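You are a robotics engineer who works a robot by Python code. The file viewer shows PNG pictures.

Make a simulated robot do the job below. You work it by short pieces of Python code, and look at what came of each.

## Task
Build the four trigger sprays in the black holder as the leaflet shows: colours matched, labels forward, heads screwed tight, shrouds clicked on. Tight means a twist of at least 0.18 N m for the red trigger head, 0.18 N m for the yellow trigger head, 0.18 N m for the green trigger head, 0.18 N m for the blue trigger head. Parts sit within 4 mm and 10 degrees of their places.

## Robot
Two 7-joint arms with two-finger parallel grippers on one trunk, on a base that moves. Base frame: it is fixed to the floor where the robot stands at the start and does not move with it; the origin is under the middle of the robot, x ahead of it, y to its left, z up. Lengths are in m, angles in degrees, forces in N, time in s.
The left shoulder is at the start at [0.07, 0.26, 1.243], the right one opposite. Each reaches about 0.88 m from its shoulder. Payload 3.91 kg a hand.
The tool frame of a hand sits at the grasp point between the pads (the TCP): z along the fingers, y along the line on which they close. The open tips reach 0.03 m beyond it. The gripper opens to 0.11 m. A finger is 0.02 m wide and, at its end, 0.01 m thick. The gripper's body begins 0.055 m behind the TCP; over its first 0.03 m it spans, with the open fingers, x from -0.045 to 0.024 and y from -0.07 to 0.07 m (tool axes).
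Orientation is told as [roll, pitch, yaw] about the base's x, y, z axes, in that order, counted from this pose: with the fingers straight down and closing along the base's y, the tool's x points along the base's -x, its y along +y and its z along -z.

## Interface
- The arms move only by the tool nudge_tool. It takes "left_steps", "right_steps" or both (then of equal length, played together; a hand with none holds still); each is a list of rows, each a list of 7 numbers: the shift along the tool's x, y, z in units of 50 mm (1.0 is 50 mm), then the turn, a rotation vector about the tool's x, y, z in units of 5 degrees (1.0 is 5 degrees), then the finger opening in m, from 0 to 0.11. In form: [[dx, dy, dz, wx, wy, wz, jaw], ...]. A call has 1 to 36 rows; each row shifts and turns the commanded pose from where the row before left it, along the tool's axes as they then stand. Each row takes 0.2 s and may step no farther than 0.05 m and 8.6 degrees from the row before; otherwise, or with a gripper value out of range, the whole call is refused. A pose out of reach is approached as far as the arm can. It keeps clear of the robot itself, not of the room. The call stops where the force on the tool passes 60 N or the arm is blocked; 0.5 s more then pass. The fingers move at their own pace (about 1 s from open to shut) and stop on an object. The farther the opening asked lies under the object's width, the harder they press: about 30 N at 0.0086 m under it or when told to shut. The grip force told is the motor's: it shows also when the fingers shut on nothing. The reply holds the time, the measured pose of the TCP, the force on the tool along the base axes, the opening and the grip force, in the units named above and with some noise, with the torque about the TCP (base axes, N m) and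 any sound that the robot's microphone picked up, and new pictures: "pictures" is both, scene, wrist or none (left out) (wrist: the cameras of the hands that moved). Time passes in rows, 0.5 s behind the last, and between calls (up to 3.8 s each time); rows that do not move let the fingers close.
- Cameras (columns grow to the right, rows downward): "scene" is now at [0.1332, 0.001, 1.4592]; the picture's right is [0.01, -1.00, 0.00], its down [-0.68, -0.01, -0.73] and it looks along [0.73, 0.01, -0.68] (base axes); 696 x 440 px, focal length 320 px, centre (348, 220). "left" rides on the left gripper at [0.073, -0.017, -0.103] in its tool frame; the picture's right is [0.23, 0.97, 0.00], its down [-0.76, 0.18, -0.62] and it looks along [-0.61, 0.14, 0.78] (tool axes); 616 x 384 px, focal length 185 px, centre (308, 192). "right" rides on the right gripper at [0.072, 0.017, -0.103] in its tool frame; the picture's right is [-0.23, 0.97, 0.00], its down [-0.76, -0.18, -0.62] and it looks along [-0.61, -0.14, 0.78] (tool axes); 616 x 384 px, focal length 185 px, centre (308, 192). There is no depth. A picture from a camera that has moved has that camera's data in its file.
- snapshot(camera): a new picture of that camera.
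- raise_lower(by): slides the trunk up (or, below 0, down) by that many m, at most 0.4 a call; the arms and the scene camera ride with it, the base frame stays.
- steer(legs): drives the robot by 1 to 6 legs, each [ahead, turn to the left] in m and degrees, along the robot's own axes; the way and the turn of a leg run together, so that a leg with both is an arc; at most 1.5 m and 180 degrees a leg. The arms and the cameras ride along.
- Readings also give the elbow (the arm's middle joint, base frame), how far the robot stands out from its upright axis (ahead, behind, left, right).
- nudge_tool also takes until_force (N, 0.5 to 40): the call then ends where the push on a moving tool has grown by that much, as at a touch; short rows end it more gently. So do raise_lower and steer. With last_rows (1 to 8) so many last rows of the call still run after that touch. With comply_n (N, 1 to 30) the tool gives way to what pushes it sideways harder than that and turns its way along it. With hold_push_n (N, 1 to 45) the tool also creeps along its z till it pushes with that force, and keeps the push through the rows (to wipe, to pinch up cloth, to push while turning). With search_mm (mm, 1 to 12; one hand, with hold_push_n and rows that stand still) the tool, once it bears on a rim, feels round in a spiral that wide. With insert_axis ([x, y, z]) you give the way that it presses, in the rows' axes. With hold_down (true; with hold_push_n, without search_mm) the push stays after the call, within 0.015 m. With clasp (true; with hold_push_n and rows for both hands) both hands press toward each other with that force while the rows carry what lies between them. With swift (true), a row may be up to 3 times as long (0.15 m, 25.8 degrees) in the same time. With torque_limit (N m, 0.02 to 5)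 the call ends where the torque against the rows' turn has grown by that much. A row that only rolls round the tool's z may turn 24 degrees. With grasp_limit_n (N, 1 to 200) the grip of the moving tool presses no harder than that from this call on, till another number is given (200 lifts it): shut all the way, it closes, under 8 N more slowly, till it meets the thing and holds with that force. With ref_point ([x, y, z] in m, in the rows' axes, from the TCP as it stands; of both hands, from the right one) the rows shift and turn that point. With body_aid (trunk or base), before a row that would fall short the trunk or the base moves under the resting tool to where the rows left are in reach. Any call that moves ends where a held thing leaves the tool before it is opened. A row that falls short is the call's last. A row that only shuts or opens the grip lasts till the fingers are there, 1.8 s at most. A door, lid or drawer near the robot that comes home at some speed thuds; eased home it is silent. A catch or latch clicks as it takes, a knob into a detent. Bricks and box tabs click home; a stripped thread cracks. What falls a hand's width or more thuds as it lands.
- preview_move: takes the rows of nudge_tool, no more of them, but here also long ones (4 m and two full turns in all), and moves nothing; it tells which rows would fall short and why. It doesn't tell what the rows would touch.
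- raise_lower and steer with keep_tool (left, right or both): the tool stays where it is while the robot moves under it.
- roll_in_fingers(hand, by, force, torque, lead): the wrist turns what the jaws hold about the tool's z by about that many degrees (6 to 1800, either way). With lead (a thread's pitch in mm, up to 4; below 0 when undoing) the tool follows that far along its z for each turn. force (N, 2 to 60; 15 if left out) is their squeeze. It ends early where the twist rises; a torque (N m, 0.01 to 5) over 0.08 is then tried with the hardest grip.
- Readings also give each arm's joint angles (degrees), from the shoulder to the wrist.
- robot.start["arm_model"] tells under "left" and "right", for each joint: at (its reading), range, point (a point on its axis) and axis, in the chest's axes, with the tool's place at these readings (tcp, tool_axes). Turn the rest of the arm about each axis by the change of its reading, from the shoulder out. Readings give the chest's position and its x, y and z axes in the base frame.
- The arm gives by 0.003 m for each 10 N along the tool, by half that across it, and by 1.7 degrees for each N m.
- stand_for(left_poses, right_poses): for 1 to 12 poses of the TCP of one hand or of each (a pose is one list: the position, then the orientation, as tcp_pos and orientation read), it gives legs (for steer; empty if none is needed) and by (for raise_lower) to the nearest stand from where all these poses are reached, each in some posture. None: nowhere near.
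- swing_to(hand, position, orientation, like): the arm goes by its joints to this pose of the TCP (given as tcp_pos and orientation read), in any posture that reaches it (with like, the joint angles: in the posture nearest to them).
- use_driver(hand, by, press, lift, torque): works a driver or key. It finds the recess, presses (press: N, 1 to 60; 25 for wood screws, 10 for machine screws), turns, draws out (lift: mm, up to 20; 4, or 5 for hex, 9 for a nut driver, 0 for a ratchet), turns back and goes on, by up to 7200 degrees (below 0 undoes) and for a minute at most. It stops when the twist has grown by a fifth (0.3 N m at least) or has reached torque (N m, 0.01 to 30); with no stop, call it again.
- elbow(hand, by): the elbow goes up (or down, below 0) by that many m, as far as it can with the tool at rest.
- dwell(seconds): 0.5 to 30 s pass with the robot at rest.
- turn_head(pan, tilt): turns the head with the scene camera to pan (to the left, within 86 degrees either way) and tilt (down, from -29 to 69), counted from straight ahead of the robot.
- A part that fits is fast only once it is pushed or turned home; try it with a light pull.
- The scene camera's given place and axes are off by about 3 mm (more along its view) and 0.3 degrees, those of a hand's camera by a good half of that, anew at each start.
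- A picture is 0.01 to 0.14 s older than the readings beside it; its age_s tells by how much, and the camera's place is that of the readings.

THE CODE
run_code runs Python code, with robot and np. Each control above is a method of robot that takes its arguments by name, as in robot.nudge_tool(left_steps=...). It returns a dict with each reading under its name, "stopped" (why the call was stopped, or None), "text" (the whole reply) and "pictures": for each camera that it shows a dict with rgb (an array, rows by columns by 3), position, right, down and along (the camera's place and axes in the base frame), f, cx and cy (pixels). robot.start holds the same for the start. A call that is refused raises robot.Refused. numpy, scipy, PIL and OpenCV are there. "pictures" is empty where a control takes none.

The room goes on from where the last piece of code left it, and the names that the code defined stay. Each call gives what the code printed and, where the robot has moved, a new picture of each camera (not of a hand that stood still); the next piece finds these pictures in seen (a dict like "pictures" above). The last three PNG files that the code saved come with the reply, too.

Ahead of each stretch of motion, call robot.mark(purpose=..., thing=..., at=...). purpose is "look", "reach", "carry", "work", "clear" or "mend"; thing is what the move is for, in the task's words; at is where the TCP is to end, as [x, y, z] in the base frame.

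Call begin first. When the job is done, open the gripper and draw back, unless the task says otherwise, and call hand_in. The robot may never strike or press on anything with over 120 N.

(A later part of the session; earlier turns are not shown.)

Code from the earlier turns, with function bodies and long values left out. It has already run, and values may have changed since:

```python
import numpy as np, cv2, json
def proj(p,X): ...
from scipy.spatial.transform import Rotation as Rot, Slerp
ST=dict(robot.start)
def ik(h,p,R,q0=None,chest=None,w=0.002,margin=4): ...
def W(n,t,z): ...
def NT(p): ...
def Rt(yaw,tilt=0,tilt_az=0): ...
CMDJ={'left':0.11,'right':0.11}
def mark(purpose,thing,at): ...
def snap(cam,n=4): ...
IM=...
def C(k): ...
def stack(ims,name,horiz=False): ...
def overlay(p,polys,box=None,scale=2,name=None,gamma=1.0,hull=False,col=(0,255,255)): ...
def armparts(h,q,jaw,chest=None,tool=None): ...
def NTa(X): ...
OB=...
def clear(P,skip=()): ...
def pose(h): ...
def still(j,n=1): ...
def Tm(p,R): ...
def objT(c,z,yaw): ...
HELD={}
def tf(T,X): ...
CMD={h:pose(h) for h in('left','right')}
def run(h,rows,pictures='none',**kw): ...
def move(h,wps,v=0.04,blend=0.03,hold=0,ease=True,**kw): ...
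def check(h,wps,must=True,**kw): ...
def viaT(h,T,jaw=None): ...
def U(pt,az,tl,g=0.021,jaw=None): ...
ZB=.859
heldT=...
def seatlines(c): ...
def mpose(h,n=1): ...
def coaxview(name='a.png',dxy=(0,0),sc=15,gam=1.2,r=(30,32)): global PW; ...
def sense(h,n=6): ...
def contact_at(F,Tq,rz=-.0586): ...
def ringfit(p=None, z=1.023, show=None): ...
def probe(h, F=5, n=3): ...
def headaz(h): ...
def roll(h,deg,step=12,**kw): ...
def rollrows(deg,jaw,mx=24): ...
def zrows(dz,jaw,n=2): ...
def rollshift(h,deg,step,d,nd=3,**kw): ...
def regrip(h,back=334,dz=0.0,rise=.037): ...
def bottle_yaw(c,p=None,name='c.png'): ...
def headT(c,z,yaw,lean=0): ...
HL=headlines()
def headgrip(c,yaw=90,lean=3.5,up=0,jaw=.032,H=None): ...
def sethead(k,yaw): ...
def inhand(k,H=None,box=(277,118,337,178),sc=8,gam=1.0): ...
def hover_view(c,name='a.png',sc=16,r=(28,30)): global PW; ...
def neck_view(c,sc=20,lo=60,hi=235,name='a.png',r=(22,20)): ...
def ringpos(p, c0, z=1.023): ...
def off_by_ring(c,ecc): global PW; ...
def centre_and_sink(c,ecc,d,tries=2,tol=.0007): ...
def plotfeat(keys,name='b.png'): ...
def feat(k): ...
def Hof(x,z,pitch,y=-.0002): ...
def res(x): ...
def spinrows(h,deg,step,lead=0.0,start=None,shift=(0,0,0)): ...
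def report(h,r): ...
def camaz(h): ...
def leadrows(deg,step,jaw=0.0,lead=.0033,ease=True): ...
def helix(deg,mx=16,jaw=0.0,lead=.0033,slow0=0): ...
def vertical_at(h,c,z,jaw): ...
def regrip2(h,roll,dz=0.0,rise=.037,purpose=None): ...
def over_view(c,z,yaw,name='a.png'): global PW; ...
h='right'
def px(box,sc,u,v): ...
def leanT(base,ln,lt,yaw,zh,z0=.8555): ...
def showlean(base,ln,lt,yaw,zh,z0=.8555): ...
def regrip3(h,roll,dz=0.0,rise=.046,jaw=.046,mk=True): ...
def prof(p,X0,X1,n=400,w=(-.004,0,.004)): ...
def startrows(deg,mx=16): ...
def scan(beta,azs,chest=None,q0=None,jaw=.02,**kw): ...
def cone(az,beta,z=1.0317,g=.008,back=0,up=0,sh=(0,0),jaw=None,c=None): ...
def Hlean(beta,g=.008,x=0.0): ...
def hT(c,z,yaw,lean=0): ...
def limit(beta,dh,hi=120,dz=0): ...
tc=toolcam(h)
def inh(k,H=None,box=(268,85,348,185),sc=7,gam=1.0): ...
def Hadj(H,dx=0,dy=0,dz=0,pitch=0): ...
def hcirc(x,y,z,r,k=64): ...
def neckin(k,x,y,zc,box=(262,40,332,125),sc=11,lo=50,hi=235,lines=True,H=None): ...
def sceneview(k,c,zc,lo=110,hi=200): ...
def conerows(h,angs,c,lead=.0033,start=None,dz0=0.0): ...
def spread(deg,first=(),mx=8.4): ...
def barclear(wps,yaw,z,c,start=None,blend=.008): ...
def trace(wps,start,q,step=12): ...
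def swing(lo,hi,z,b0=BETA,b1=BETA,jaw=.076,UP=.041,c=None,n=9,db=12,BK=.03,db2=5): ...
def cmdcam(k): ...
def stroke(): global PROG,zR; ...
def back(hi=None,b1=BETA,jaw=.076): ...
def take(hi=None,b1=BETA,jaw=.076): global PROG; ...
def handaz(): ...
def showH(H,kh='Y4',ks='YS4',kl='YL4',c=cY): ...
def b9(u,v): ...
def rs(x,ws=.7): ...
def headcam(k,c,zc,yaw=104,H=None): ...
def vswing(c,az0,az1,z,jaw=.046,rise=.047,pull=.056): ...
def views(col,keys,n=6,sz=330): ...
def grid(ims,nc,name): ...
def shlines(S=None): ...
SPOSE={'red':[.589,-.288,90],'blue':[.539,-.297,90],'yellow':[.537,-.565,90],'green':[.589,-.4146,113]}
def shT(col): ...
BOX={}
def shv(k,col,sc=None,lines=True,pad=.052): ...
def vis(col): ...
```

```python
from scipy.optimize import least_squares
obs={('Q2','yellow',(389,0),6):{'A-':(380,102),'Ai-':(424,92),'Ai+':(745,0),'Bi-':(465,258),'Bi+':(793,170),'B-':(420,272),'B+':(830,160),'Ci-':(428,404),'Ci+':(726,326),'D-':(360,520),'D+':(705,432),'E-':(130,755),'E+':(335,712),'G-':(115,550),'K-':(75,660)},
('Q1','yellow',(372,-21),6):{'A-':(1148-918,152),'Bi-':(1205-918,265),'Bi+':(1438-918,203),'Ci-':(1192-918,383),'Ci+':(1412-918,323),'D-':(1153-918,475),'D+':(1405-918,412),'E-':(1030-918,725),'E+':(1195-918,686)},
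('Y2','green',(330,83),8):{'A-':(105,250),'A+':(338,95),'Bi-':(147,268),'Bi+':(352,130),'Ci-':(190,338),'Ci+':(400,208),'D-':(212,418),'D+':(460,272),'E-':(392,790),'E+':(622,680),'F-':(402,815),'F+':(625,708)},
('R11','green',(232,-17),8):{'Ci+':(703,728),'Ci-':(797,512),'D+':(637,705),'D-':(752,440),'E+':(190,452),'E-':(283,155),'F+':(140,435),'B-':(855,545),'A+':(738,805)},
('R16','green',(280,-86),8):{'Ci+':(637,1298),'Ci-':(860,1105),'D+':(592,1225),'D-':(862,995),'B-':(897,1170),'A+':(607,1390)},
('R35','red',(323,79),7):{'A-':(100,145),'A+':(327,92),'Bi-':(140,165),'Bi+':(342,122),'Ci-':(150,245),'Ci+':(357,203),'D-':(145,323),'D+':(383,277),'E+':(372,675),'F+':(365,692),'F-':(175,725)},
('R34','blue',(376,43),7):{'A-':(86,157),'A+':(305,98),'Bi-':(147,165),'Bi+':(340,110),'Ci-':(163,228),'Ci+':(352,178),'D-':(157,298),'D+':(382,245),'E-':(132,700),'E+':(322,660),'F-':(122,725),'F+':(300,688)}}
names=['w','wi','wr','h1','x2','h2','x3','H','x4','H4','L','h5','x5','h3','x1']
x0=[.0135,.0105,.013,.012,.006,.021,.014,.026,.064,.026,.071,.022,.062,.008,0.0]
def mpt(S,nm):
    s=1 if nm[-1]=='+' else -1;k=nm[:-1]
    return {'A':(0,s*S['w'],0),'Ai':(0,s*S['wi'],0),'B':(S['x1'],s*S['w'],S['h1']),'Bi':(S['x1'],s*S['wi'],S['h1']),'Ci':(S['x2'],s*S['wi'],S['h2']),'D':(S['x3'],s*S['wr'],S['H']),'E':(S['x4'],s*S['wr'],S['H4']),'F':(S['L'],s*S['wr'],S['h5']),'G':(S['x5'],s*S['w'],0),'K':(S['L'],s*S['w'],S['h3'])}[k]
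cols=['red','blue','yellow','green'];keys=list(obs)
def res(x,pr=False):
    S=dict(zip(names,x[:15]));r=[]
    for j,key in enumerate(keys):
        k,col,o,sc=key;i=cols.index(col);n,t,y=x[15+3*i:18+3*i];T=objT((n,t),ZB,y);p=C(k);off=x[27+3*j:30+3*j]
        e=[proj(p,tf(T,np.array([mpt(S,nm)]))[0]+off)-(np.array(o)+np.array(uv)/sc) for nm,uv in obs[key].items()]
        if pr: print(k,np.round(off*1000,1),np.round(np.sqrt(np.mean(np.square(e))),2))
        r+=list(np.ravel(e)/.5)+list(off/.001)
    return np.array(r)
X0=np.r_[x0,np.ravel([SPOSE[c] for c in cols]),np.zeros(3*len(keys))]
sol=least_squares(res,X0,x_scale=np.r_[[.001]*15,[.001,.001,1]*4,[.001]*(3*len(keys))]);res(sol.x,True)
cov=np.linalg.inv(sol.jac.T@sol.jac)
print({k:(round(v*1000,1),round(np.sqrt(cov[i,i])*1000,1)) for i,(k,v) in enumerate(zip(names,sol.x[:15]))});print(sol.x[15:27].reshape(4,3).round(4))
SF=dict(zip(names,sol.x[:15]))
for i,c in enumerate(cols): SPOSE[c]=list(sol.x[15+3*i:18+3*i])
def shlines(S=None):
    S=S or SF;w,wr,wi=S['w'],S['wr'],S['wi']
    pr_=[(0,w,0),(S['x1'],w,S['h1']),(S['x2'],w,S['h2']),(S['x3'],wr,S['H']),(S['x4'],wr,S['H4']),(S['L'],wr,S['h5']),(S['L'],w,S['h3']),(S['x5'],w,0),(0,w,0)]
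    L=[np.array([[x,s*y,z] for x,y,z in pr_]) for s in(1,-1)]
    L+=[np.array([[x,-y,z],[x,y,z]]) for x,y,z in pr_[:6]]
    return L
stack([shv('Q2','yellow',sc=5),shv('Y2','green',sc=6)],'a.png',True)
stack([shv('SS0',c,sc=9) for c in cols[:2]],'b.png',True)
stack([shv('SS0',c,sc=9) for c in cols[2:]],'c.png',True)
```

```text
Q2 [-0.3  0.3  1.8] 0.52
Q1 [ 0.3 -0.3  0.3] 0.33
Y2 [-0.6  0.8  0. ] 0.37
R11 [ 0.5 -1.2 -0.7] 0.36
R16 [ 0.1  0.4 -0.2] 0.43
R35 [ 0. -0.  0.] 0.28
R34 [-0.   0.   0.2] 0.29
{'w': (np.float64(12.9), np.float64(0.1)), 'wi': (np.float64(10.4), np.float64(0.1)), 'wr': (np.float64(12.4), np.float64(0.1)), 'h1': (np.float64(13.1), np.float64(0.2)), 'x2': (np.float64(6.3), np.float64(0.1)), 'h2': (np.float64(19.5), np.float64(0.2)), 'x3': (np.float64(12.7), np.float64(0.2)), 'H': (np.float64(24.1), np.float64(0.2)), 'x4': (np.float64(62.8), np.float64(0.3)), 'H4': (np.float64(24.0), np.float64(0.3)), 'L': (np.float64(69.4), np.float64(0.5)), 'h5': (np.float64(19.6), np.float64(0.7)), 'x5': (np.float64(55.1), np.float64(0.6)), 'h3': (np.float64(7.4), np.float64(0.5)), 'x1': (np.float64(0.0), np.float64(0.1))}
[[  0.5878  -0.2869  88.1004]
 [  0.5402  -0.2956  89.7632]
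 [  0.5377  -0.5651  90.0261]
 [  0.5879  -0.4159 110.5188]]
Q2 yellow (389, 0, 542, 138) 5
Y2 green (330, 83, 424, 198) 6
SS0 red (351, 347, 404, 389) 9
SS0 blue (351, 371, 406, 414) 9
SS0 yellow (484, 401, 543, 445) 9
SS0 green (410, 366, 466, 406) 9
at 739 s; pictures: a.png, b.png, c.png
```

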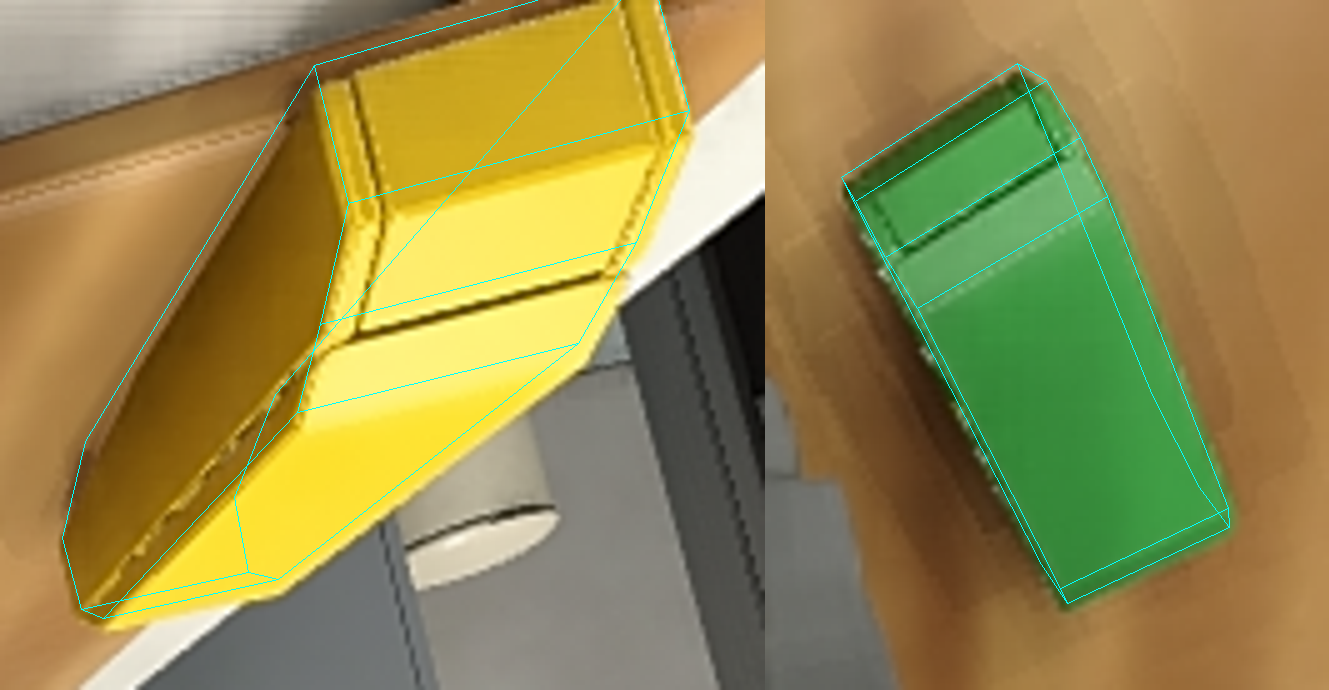

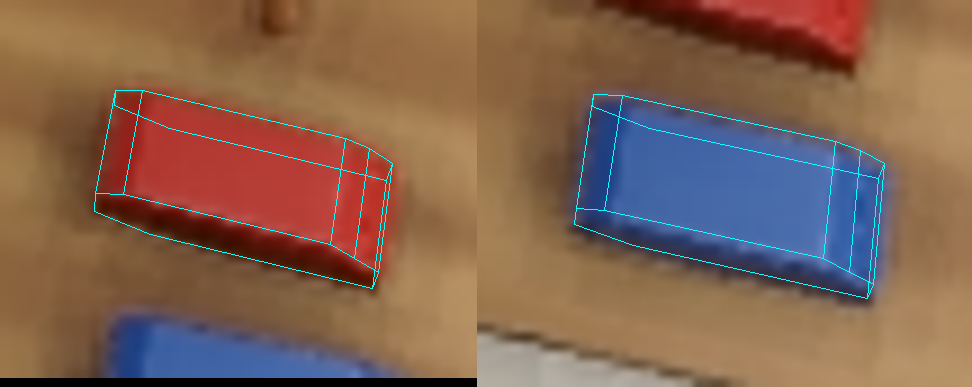

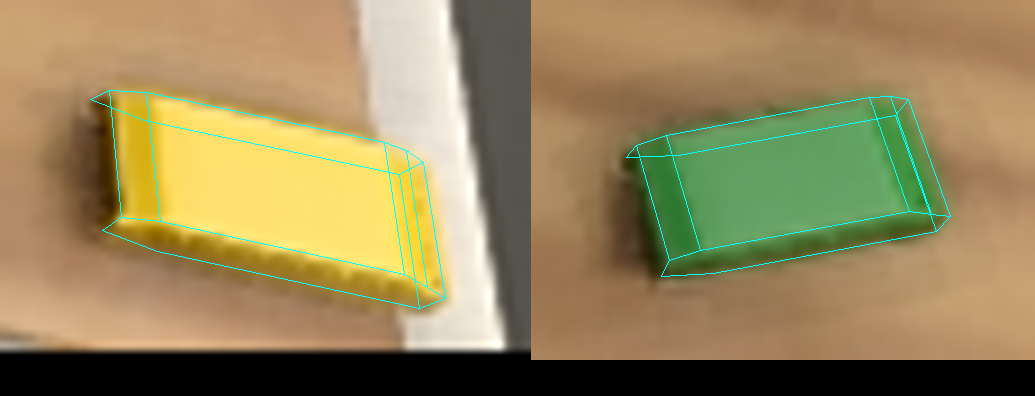

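```python
for k in ['head_yellow','col_yellow','head_red','col_red']: OB.pop(k,None)
sethead('yellow',92)
def shbox(T):
    X=NTa(tf(T,np.array([[x,y,z] for x in(0,.0695) for y in(-.013,.013) for z in(0,.0242)])));return (X.min(0),X.max(0))
for c in cols: OB['shr_'+c]=shbox(shT(c))
for i,t in enumerate([-.119,-.254,-.389,-.524]): OB['peg%d'%i]=(np.array([.629,t-.005,.85]),np.array([.639,t+.005,.8875]))
HEAD={'red':[.8003,-.1008,90.],'yellow':[.7993,-.236,92.],'green':[.7982,-.3718,89.],'blue':[.7984,-.5052,91.]}
ZC=1.025
def hdT(c): n,t,y=HEAD[c];return objT((n,t),ZC,y)
SEAT=Tm(np.array([-.0249,0,.0394]),np.eye(3))
def gpose(col,lean=0,xg=.030,zg=.0135,up=0,jaw=None):
    T=shT(col);pt=NT(tf(T,np.array([[xg,0,zg]]))[0])+[0,0,up];return U(pt,SPOSE[col][2],lean,jaw=jaw)
print(np.round(NT(gpose('green')[1][:,0]),2),np.round(NT(CMD[h][1][:,0]),2))
q0=ST[h+'_joint angles']
def at(p,R,jaw,skip=(),thr=.035,q=None):
    q,e,er=ik(h,p,R,np.array(q0 if q is None else q,float),None,margin=1)
    for _ in range(3): q,e,er=ik(h,p,R,q,None,margin=1)
    return {k:(round(v*1000),pk) for k,(v,pk) in clear(armparts(h,q,jaw,None,(p,R)),skip).items() if v<thr},round(e*1000,1),np.round(q)
for c in cols:
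  for lean in ([0] if c!='red' else [35,40,43,46,50]):
    g=gpose(c,lean,zg=.0135 if lean==0 else .017);H=np.linalg.inv(Tm(g[0],g[1]))@shT(c)
    print(c,lean,'grasp',at(g[0],g[1],.042,skip=('shr_'+c,)))
    for up in(0,.024,.045):
        T=hdT(c)@SEAT@Tm(np.array([0,0,up]),np.eye(3))@np.linalg.inv(H);print('    up',up,at(T[:3,3],T[:3,:3],.03,skip=('top_'+c,)))
```

```text
[ 0.35 -0.94  0.  ] [-0.04 -1.    0.  ]
red 35 grasp ({'table': (14, 'f1'), 'board': (4, 'f1'), 'shr_blue': (4, 'f1'), 'peg1': (9, 'f2')}, np.float64(0.0), array([  58.,   31., -116.,  109.,  -16.,  -26.,   60.]))
    up 0 ({'shelf': (4, 'j7'), 'leaflet': (17, 'j6'), 'bot_red': (28, 'f1')}, np.float64(0.0), array([  85.,    9., -100.,   77.,  -44.,    6.,   77.]))
    up 0.024 ({'shelf': (-4, 'j7'), 'leaflet': (9, 'j7')}, np.float64(0.0), array([ 87.,   9., -99.,  78., -46.,   7.,  79.]))
    up 0.045 ({'shelf': (-10, 'motor'), 'leaflet': (-3, 'motor')}, np.float64(0.0), array([ 89.,   9., -98.,  79., -47.,   7.,  80.]))
red 40 grasp ({'table': (14, 'f1'), 'board': (4, 'f1'), 'shr_blue': (2, 'f1'), 'shr_green': (25, 'cam'), 'peg1': (9, 'f2')}, np.float64(0.0), array([  55.,   34., -115.,  108.,  -11.,  -22.,   53.]))
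    up 0 ({'shelf': (18, 'j7'), 'top_yellow': (31, 'cam'), 'leaflet': (33, 'j6'), 'bot_red': (28, 'f1')}, np.float64(0.0), array([ 83.,  12., -99.,  79., -40.,   5.,  75.]))
    up 0.024 ({'shelf': (2, 'j7'), 'leaflet': (19, 'j7')}, np.float64(0.0), array([ 85.,  12., -98.,  80., -41.,   6.,  77.]))
    up 0.045 ({'shelf': (-9, 'motor'), 'leaflet': (1, 'motor')}, np.float64(0.0), array([ 87.,  12., -97.,  82., -43.,   6.,  79.]))
red 43 grasp ({'table': (14, 'f1'), 'board': (4, 'f1'), 'shr_blue': (1, 'f1'), 'shr_green': (18, 'cam'), 'peg1': (9, 'f2')}, np.float64(0.0), array([  53.,   35., -114.,  107.,   -8.,  -19.,   50.]))
    up 0 ({'shelf': (26, 'j7'), 'top_yellow': (23, 'cam'), 'bot_red': (27, 'f1')}, np.float64(0.0), array([ 81.,  13., -98.,  80., -37.,   6.,  74.]))
    up 0.024 ({'shelf': (10, 'j7'), 'leaflet': (26, 'motor')}, np.float64(0.0), array([ 83.,  14., -97.,  81., -39.,   6.,  76.]))
    up 0.045 ({'shelf': (-5, 'motor'), 'leaflet': (8, 'motor')}, np.float64(0.0), array([ 85.,  14., -96.,  83., -40.,   6.,  78.]))
red 46 grasp ({'table': (14, 'f1'), 'board': (4, 'f1'), 'shr_blue': (0, 'f1'), 'shr_green': (10, 'cam'), 'peg1': (9, 'f2')}, np.float64(0.0), array([  51.,   36., -113.,  106.,   -5.,  -16.,   48.]))
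    up 0 ({'shelf': (35, 'j7'), 'top_yellow': (16, 'cam'), 'bot_red': (27, 'f1')}, np.float64(0.0), array([ 80.,  15., -98.,  80., -34.,   6.,  73.]))
    up 0.024 ({'shelf': (15, 'motor'), 'leaflet': (31, 'motor')}, np.float64(0.0), array([ 82.,  15., -96.,  82., -36.,   6.,  75.]))
    up 0.045 ({'shelf': (-2, 'motor'), 'leaflet': (14, 'motor')}, np.float64(0.0), array([ 83.,  15., -95.,  84., -38.,   6.,  76.]))
red 50 grasp ({'table': (14, 'f1'), 'board': (4, 'f1'), 'shr_blue': (-1, 'f1'), 'shr_green': (0, 'cam'), 'peg1': (9, 'f2')}, np.float64(0.0), array([  49.,   38., -112.,  104.,   -2.,  -11.,   44.]))
    up 0 ({'top_yellow': (6, 'cam'), 'bot_red': (27, 'f1')}, np.float64(0.0), array([ 77.,  16., -97.,  81., -31.,   6.,  71.]))
    up 0.024 ({'shelf': (22, 'motor'), 'top_yellow': (30, 'cam')}, np.float64(0.0), array([ 79.,  17., -95.,  83., -33.,   6.,  73.]))
    up 0.045 ({'shelf': (6, 'motor'), 'leaflet': (21, 'body')}, np.float64(0.0), array([ 81.,  17., -94.,  85., -34.,   6.,  74.]))
blue 0 grasp ({'table': (14, 'f1'), 'board': (5, 'f1'), 'shr_red': (3, 'f2')}, np.float64(0.0), array([  69.,    2., -122.,  107.,  -64.,  -29.,  113.]))
    up 0 ({'bot_blue': (28, 'f1')}, np.float64(0.0), array([ 101.,   40., -118.,   98.,  -68.,    5.,   64.]))
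    up 0.024 ({}, np.float64(0.0), array([ 104.,   40., -117.,   99.,  -70.,    7.,   65.]))
    up 0.045 ({}, np.float64(0.0), array([ 106.,   41., -117.,  100.,  -72.,    9.,   65.]))
yellow 0 grasp ({'table': (14, 'f1'), 'board': (5, 'f1')}, np.float64(0.0), array([  68.,   49., -130.,  123.,  -44.,  -40.,   70.]))
    up 0 ({'shelf': (33, 'j6'), 'bot_yellow': (28, 'f1')}, np.float64(0.0), array([  96.,    3., -112.,   76.,  -70.,   11.,   80.]))
    up 0.024 ({'shelf': (33, 'motor')}, np.float64(0.0), array([  99.,    3., -111.,   77.,  -72.,   13.,   80.]))
    up 0.045 ({'shelf': (28, 'body')}, np.float64(0.0), array([ 101.,    4., -110.,   78.,  -73.,   15.,   80.]))
green 0 grasp ({'table': (14, 'f1'), 'board': (5, 'f1'), 'peg2': (16, 'f2')}, np.float64(0.0), array([  72.,   21., -127.,  115.,  -55.,  -32.,   76.]))
    up 0 ({'bot_green': (28, 'f1')}, np.float64(0.0), array([  98.,   23., -114.,   93.,  -69.,    6.,   79.]))
    up 0.024 ({}, np.float64(0.0), array([ 101.,   23., -113.,   94.,  -71.,    8.,   80.]))
    up 0.045 ({}, np.float64(0.0), array([ 103.,   23., -112.,   95.,  -72.,   10.,   80.]))
at 739 s; pictures: none, as the robot has not moved
```

```python
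p0,R0=CMD[h];a=NT(p0)
g=gpose('green',up=.032,jaw=.042)
Rb=R0@Rot.from_euler('z',-4,degrees=True).as_matrix()
wps=[(W(a[0]-.004,a[1]-.002,a[2]+.056),Rb,.042),(W(.70,-.30,1.125),Rt(100),.042),(g[0]+[0,0,.05],g[1],.042),g]
CMDJ[h]=.042;check(h,wps,start=(p0,Rb),blend=.03);CMDJ[h]=0.0
```

```text
near: {'shr_green': (12, 'f1', 1.0), 'rng_yellow': (28, 'f2', 0.0), 'top_yellow': (7, 'f2', 0.06), 'peg2': (21, 'f2', 1.0), 'bot_yellow': (11, 'f2', 0.0)} ikerr 0.0 q [  74.   23. -122.  120.  -62.  -32.   81.]
   every row is in reach
at 739 s; pictures: scene
```

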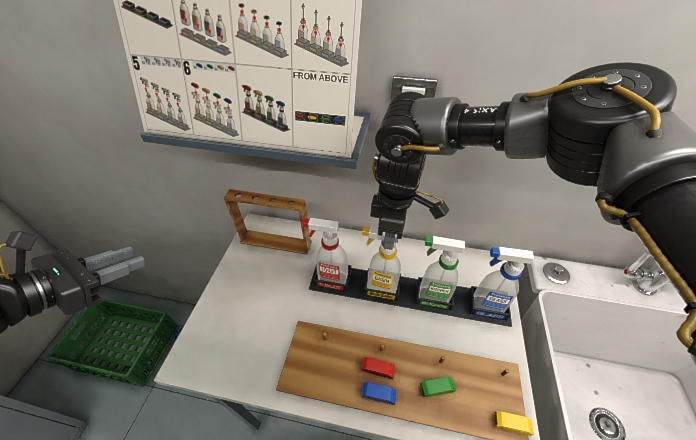

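```python
mark('clear','yellow trigger head',wps[0][0])
r=run(h,[[0,0,0,0,0,-.4,0.0]]*2+[[0,0,0,0,0,0,.042]])
assert not r['stopped'] and r['right_finger_gap']>.036
HELD.pop(h,None)
mark('reach','green shroud',g[0])
r=move(h,wps,v=.04,blend=.03,hold=1)
IM['G1']=(snap(h,5),h);IM['GS1']=(snap('scene',4),'scene')
stack([shv('G1','green',sc=6,lines=False),shv('G1','green',sc=6)],'a.png',True)
```

```text
t 740.2 stopped: None
  right [ 0.8    -0.2339  1.0794] F [-0.4 -0.7  0.7] T [-0.03 -0.    0.01] gap 0.0422 gf 0.1 q [94.4, 3.3, -113.0, 75.6, -68.9, 9.8, 79.9]
   right joints allow a turn about the tool's z of : [100.0, -270.0]
  actual-cmd right [-0.3 -1.3 -1.3] [ 0.01 -0.12 -0.13]
t 743.0 stopped: None
  right [ 0.5797 -0.3873  0.9245] F [ 0.2 -0.3  0.1] T [0.01 0.05 0.02] gap 0.0422 gf 0.0 q [73.9, 22.8, -123.3, 119.4, -61.0, -31.8, 80.6]
   right joints allow a turn about the tool's z of : [90.0, -250.0]
  actual-cmd right [-0.6 -0.2  0.2] [-0.16 -0.08 -0.22]
G1 green (273, 95, 338, 197) 6
G1 green (273, 95, 338, 197) 6
at 743 s; pictures: scene, right, a.png
```

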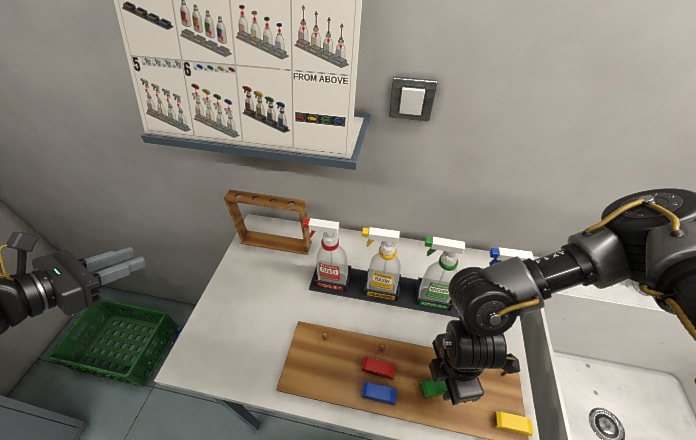

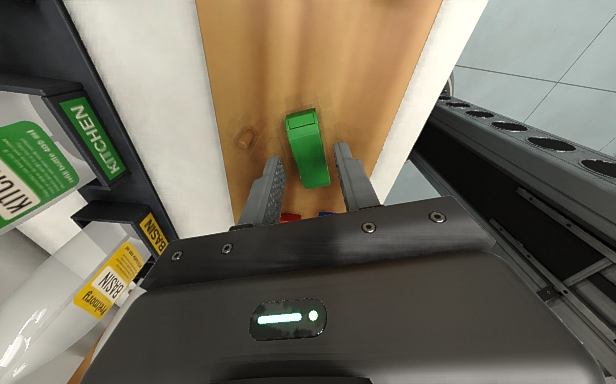

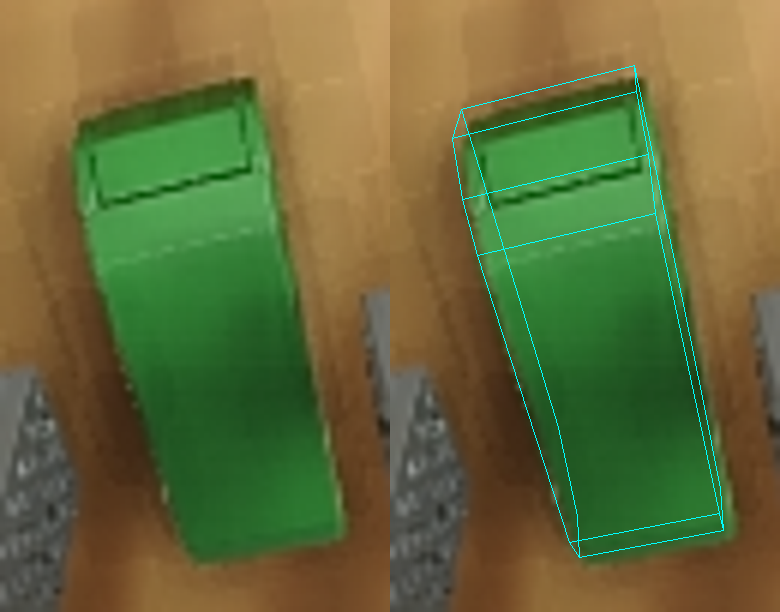

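```python
def dT(x): return Tm(np.array(x[:3]),Rot.from_rotvec(np.radians(x[3:6])).as_matrix())
def fitpts(p,T0,pts,o,sc,free=(0,1,5),model=None,piv=(.03,0,.012),prior=None):
    model=model or (lambda nm:mpt(SF,nm));Pv=Tm(np.array(piv),np.eye(3))
    def mk(x):
        y=np.zeros(6);y[list(free)]=x;y[:3]/=1000;return T0@Pv@dT(y)@np.linalg.inv(Pv)
    def rs(x):
        r=np.ravel([proj(p,tf(mk(x),np.array([model(nm)]))[0])-(np.array(o)+np.array(uv)/sc) for nm,uv in pts.items()])/.35
        return r if prior is None else np.r_[r,np.array(x)/prior]
    s=least_squares(rs,np.zeros(len(free)));print('fit',dict(zip(['xyzRPY'[i] for i in free],np.round(s.x,2))),'rms px',round(.35*np.sqrt(np.mean(rs(s.x)[:2*len(pts)]**2)),2),'sd',np.round(np.sqrt(np.diag(np.linalg.inv(s.jac.T@s.jac))),2))
    return mk(s.x)
def poseof(T): a=NT(T[:3,3]);x=NT(T[:3,0]);return [a[0],a[1],np.degrees(np.arctan2(x[1],x[0]))]
pts={'A-':(80,122),'A+':(250,77),'Bi-':(92,152),'Bi+':(243,105),'Ci-':(100,206),'Ci+':(250,169),'D-':(102,265),'D+':(277,224),'F+':(343,540),'F-':(200,564)}
T=fitpts(C('G1'),shT('green'),pts,(273,95),6)
T_=fitpts(C('G1'),shT('green'),pts,(273,95),6,free=(0,1,2,5))
SPOSE['green']=poseof(T);print(SPOSE['green'])
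stack([shv('G1','green',sc=7,lines=False),shv('G1','green',sc=7)],'a.png',True)
ims=[]
for c in ['red','yellow','green']:
    p=C('GS1');T=hdT(c);uv=proj(p,tf(T,np.array([[.02,0,.035]]))[0]);ims.append(overlay(p,[tf(T,x) for x in HL],(uv[0]-27,uv[1]-22,uv[0]+27,uv[1]+22),10,None,1.3))
stack(ims,'b.png',True)
print(tc, [ (len(x),x.min(0),x.max(0)) for x in HL])
```

```text
fit {'x': np.float64(1.84), 'y': np.float64(1.19), 'Y': np.float64(0.38)} rms px 0.4 sd [0.1  0.11 0.21]
fit {'x': np.float64(1.77), 'y': np.float64(1.21), 'z': np.float64(0.2), 'Y': np.float64(0.38)} rms px 0.4 sd [0.24 0.13 0.61 0.21]
[np.float64(0.5863230214886577), np.float64(-0.41455713571087943), np.float64(110.89605286941075)]
G1 green (273, 95, 338, 197) 7
G1 green (273, 95, 338, 197) 7
{'position': array([ 0.0723,  0.0167, -0.1029]), 'right': array([-0.2294,  0.9733, -0.0022]), 'down': array([-0.757 , -0.1798, -0.6282]), 'along': array([-0.6118, -0.1424,  0.7781]), 'f': 185.4, 'cx': 308.0, 'cy': 192.0} [(49, array([-0.0166, -0.0166,  0.    ]), array([0.0166, 0.0166, 0.    ])), (49, array([-0.0166, -0.0166,  0.0205]), array([0.0166, 0.0166, 0.0205])), (49, array([-0.0094, -0.0094,  0.0205]), array([0.0094, 0.0094, 0.0205])), (5, array([-0.0185, -0.01  ,  0.0395]), array([0.0445, 0.01  , 0.0395])), (5, array([-0.0185, -0.01  ,  0.058 ]), array([0.0445, 0.01  , 0.058 ])), (2, array([-0.0185, -0.01  ,  0.0395]), array([-0.0185, -0.01  ,  0.058 ])), (2, array([-0.0185,  0.01  ,  0.0395]), array([-0.0185,  0.01  ,  0.058 ])), (2, array([ 0.0445, -0.01  ,  0.0395]), array([ 0.0445, -0.01  ,  0.058 ])), (2, array([0.0445, 0.01  , 0.0395]), array([0.0445, 0.01  , 0.058 ])), (5, array([ 0.0445, -0.0085,  0.055 ]), array([0.058 , 0.0085, 0.055 ]))]
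at 743 s; pictures: a.png, b.png
```

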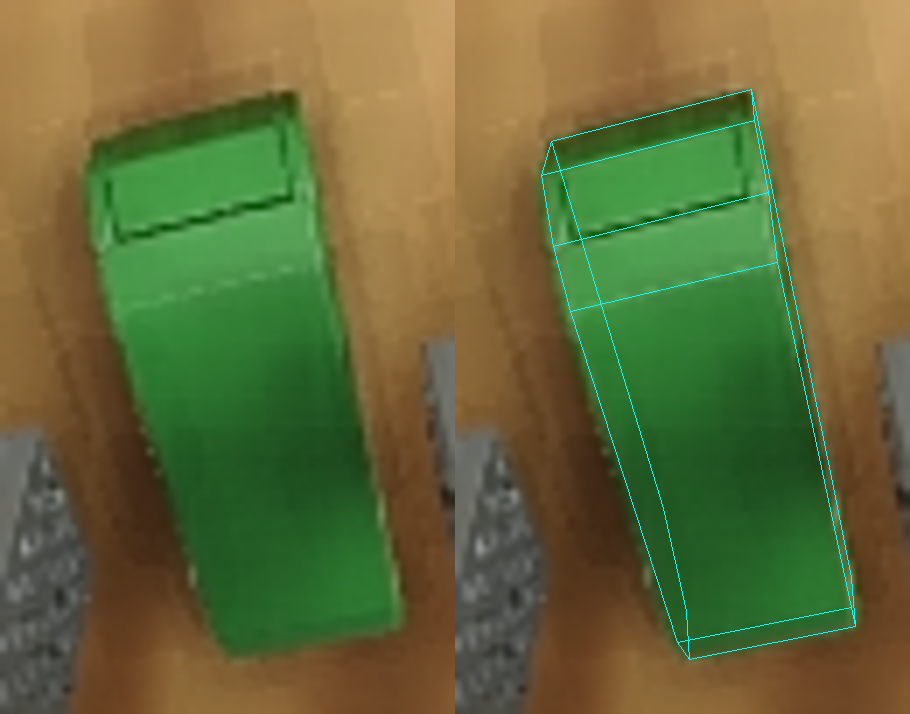

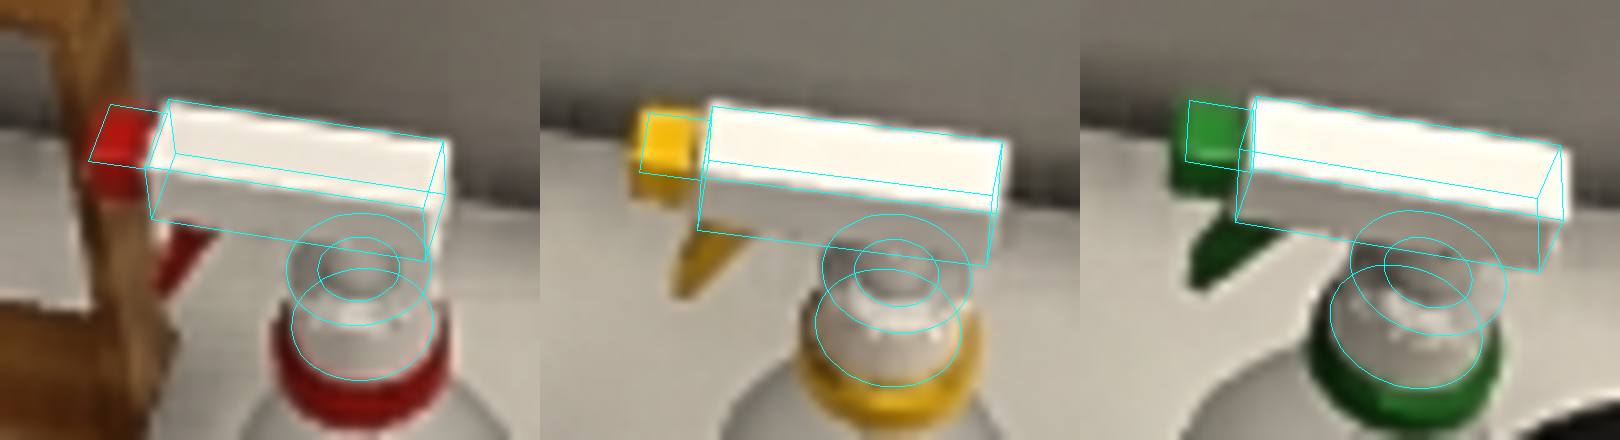

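```python
g=gpose('green',jaw=.042)
mark('reach','green shroud',g[0])
r=move(h,[g],v=.014,hold=1)
assert not r['stopped'] and abs(r['right_contact_force'][2])<2.5
r=run(h,still(0.0,1),grasp_limit_n=200)
IM['G2']=(snap(h,5),h)
HELD[h]=np.linalg.inv(Tm(*pose(h)))@shT('green');print(HELD[h].round(4))
def toolcam(k): p=dict(IM[k][0]);p.update({x:tc[x] for x in('position','right','down','along')});return p
def ins(k,H=None,box=(268,85,358,225),sc=6,gam=.9,extra=[],lines=True):
    H=HELD[h] if H is None else H
    return overlay(toolcam(k),([tf(H,x) for x in shlines()] if lines else [])+extra,box,sc,None,gam)
stack([ins('G2',lines=False),ins('G2')],'a.png',True)
```

```text
t 744.1 stopped: None
  right [ 0.5765 -0.3878  0.8922] F [0.4 0.5 0.9] T [-0.   -0.01  0.01] gap 0.0422 gf 0.1 q [70.7, 22.3, -124.6, 114.8, -57.3, -33.2, 75.6]
   right joints allow a turn about the tool's z of : [100.0, -250.0]
  actual-cmd right [ 2.3 -1.5 -0.6] [-0.09 -0.16 -0.11]
t 745.1 stopped: None
  right [ 0.5767 -0.3859  0.8916] F [-0.8  1.2  0.2] T [-0.    0.03 -0.01] gap 0.0258 gf 29.8 q [70.7, 22.1, -124.6, 114.8, -57.3, -33.2, 75.7]
   right_mean force : [-0.02, -0.07, 0.18]
   right joints allow a turn about the tool's z of : [100.0, -250.0]
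  actual-cmd right [ 1.  -0.6 -1.1] [-0.14 -0.14 -0.16]
[[-1.      0.0027  0.0031  0.029 ]
 [ 0.0027  1.     -0.0014  0.0007]
 [-0.0031 -0.0014 -1.      0.0335]
 [ 0.      0.      0.      1.    ]]
at 745 s; pictures: scene, right, a.png
```

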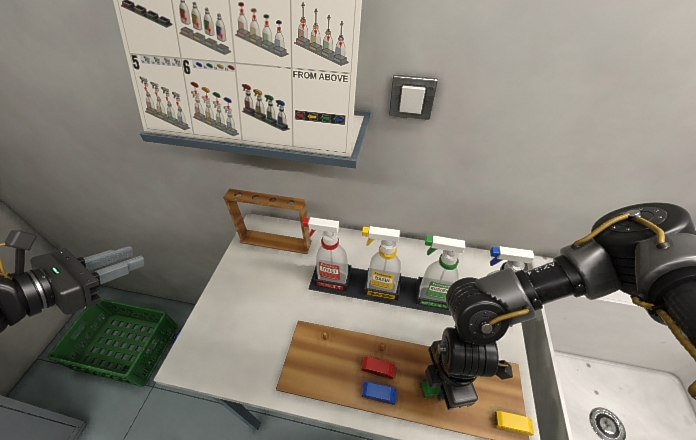

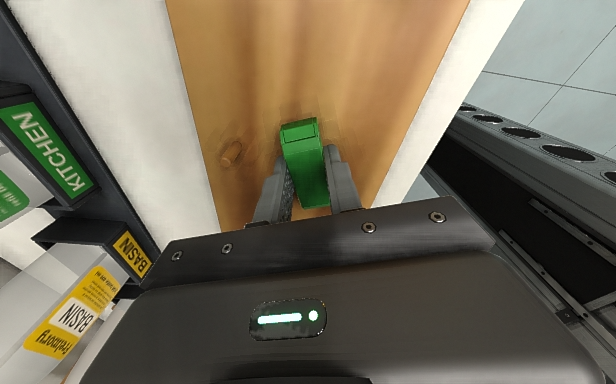

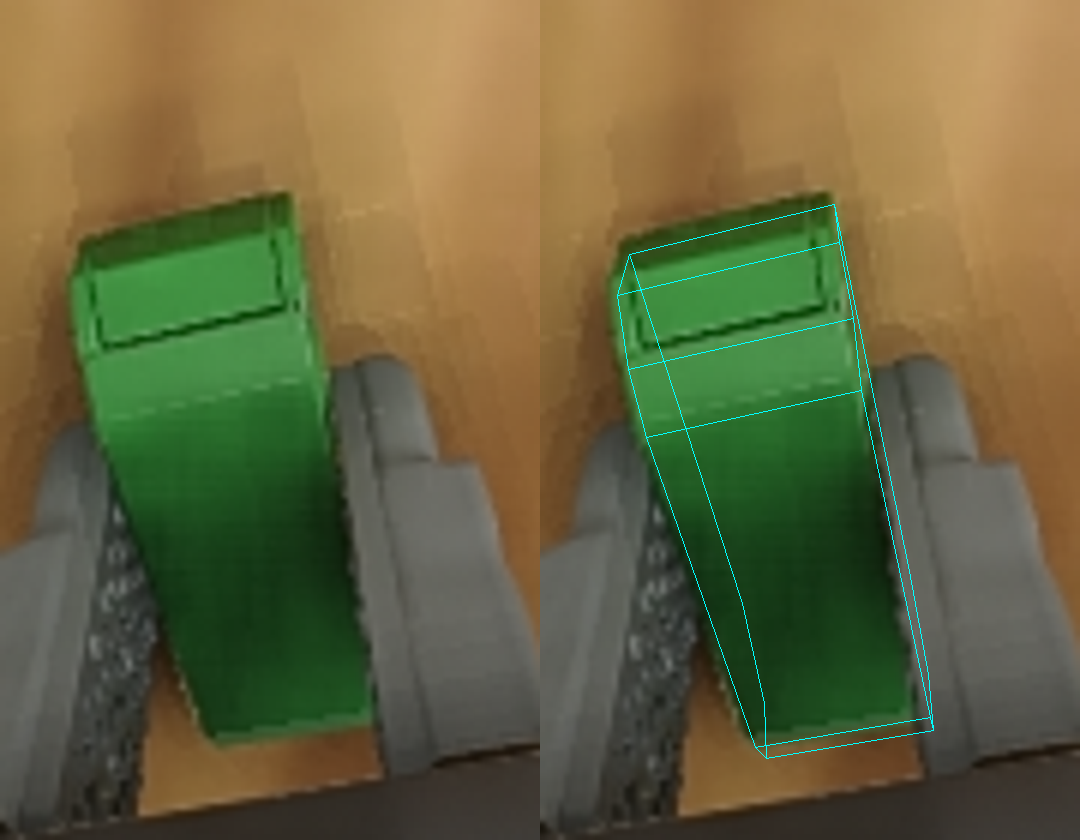

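```python
pts={'A-':(79,241),'A+':(291,191),'Bi-':(89,279),'Bi+':(276,228),'Ci-':(102,349),'Ci+':(284,305),'D-':(104,423),'D+':(318,371),'F-':(216,747)}
H_=fitpts(toolcam('G2'),HELD[h],pts,(268,85),6,free=(0,1,2,4,5),prior=np.array([3,3,.7,.5,2]));print(H_.round(4));HELD[h]=H_
SHP=np.array([[x,y,z] for x in(0,.02,.04,.055,.0695) for y in(-.013,0,.013) for z in(0,.024)])
def seat(col,dn=0,dt=0,up=0,pitch=0):
    T=hdT(col)@SEAT;Pv=Tm(np.array([.008,0,0]),np.eye(3));T=T@Pv@dT([0,0,0,0,-pitch,0])@np.linalg.inv(Pv);T=T.copy();T[:3,3]+=W(dn,dt,up);return T
BH=.0194
e=viaT(h,seat('green',-.025,0,BH+.02),0.0);p0,R0=CMD[h]
wps=[(p0+[0,0,.05],R0,0.0),(e[0]+W(-.085,0,-.015),e[1],0.0),(e[0]+W(-.04,0,.004),e[1],0.0),e]
check(h,wps,held=tf(HELD[h],SHP),skip=('shr_green','board','table'))
mark('carry','green shroud',viaT(h,seat('green'))[0])
r=move(h,wps,v=.03,hold=1);OB.pop('shr_green')
IM['G3']=(snap(h,6),h);IM['GS3']=(snap('scene',4),'scene');IM['GL3']=(snap('left',4),'left')
def headtool(k,col): p=C(k);return np.linalg.inv(camT(p)@np.linalg.inv(camT(tc)))@hdT(col)
def camT(p): return Tm(np.array(p['position']),np.array([p['right'],p['down'],p['along']]).T)
HB=headtool('G3','green')
stack([ins('G3',lines=False,box=(228,75,348,215)),ins('G3',box=(228,75,348,215),extra=[tf(HB,x) for x in HL])],'a.png',True)
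```

```text
fit {'x': np.float64(-1.85), 'y': np.float64(-0.33), 'z': np.float64(-0.3), 'P': np.float64(-0.04), 'Y': np.float64(-0.25)} rms px 0.51 sd [0.19 0.13 0.42 0.31 0.23]
[[-1.     -0.0016  0.0038  0.0308]
 [-0.0016  1.     -0.0014  0.0005]
 [-0.0038 -0.0014 -1.      0.0338]
 [ 0.      0.      0.      1.    ]]
 near: {'top_green': (21, 'held', 1.0), 'peg2': (35, 'held', 0.0)} ikerr 0.0 q [ 104.   24. -113.  102.  -70.    9.   85.]
   every row is in reach
t 748.4 stopped: None
  right [ 0.7751 -0.3655  1.1364] F [-0.5  0.3 -1. ] T [-0.02 -0.    0.03] gap 0.0258 gf 29.9 q [102.5, 24.2, -112.7, 101.2, -70.7, 7.6, 84.8]
   right joints allow a turn about the tool's z of : [90.0, -260.0]
  actual-cmd right [ 1.7 -0.7 -2.7] [ 0.06 -0.18  0.21]
at 748 s; pictures: scene, right, a.png
```

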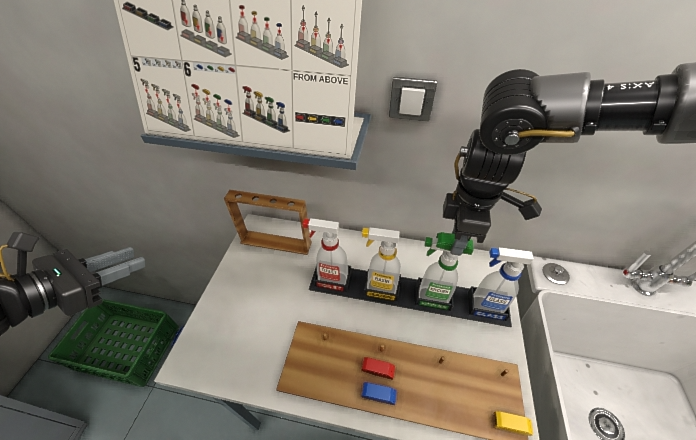

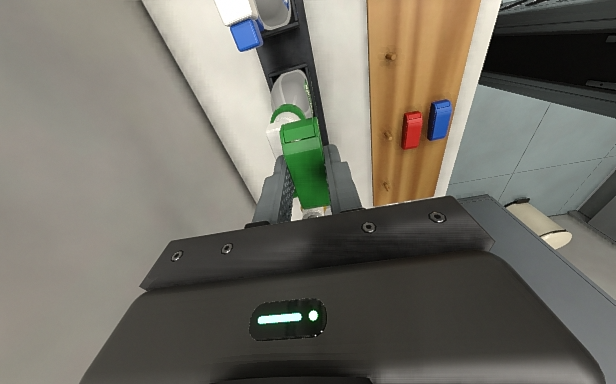

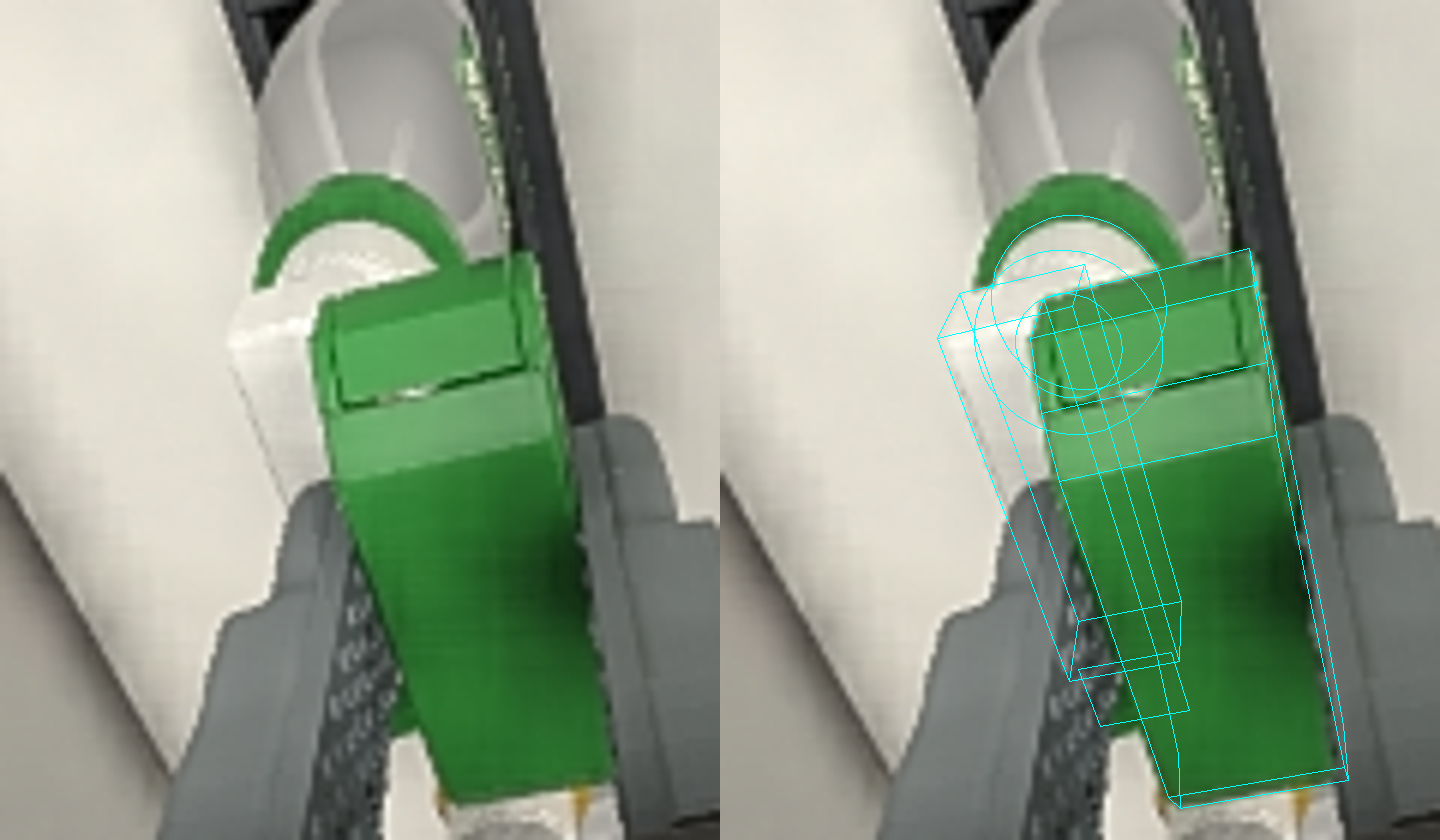

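```python
def zoom(k,box,sc,polys=[],lo=0,hi=255,gam=1.0):
    p=toolcam(k);p['f32']=np.clip((p['f32']-lo)/(hi-lo),0,1)*255;return overlay(p,polys,box,sc,None,gam)
bx=(260,96,326,166)
stack([zoom('G3',bx,12,lo=150,hi=255),zoom('G3',bx,12,[tf(HB,x) for x in HL[:1]+HL[3:7]]+[tf(HELD[h],x) for x in shlines()])],'a.png',True)
p=C('GL3');T=hdT('green');uv=proj(p,tf(T,np.array([[.02,0,.06]]))[0]);print(uv,NT(p['position']))
TS=heldT(h)
im1=overlay(p,[tf(T,x) for x in HL]+[tf(TS,x) for x in shlines()],(uv[0]-25,uv[1]-25,uv[0]+25,uv[1]+25),14,None,1.0)
p=C('GS3');uv=proj(p,tf(T,np.array([[.02,0,.06]]))[0])
im2=overlay(p,[tf(T,x) for x in HL]+[tf(TS,x) for x in shlines()],(uv[0]-30,uv[1]-25,uv[0]+35,uv[1]+25),14,None,1.0)
stack([im1,im2],'b.png',True)
```

```text
[514.0457  66.3228] [0.5462 0.2784 1.2369]
at 748 s; pictures: a.png, b.png
```

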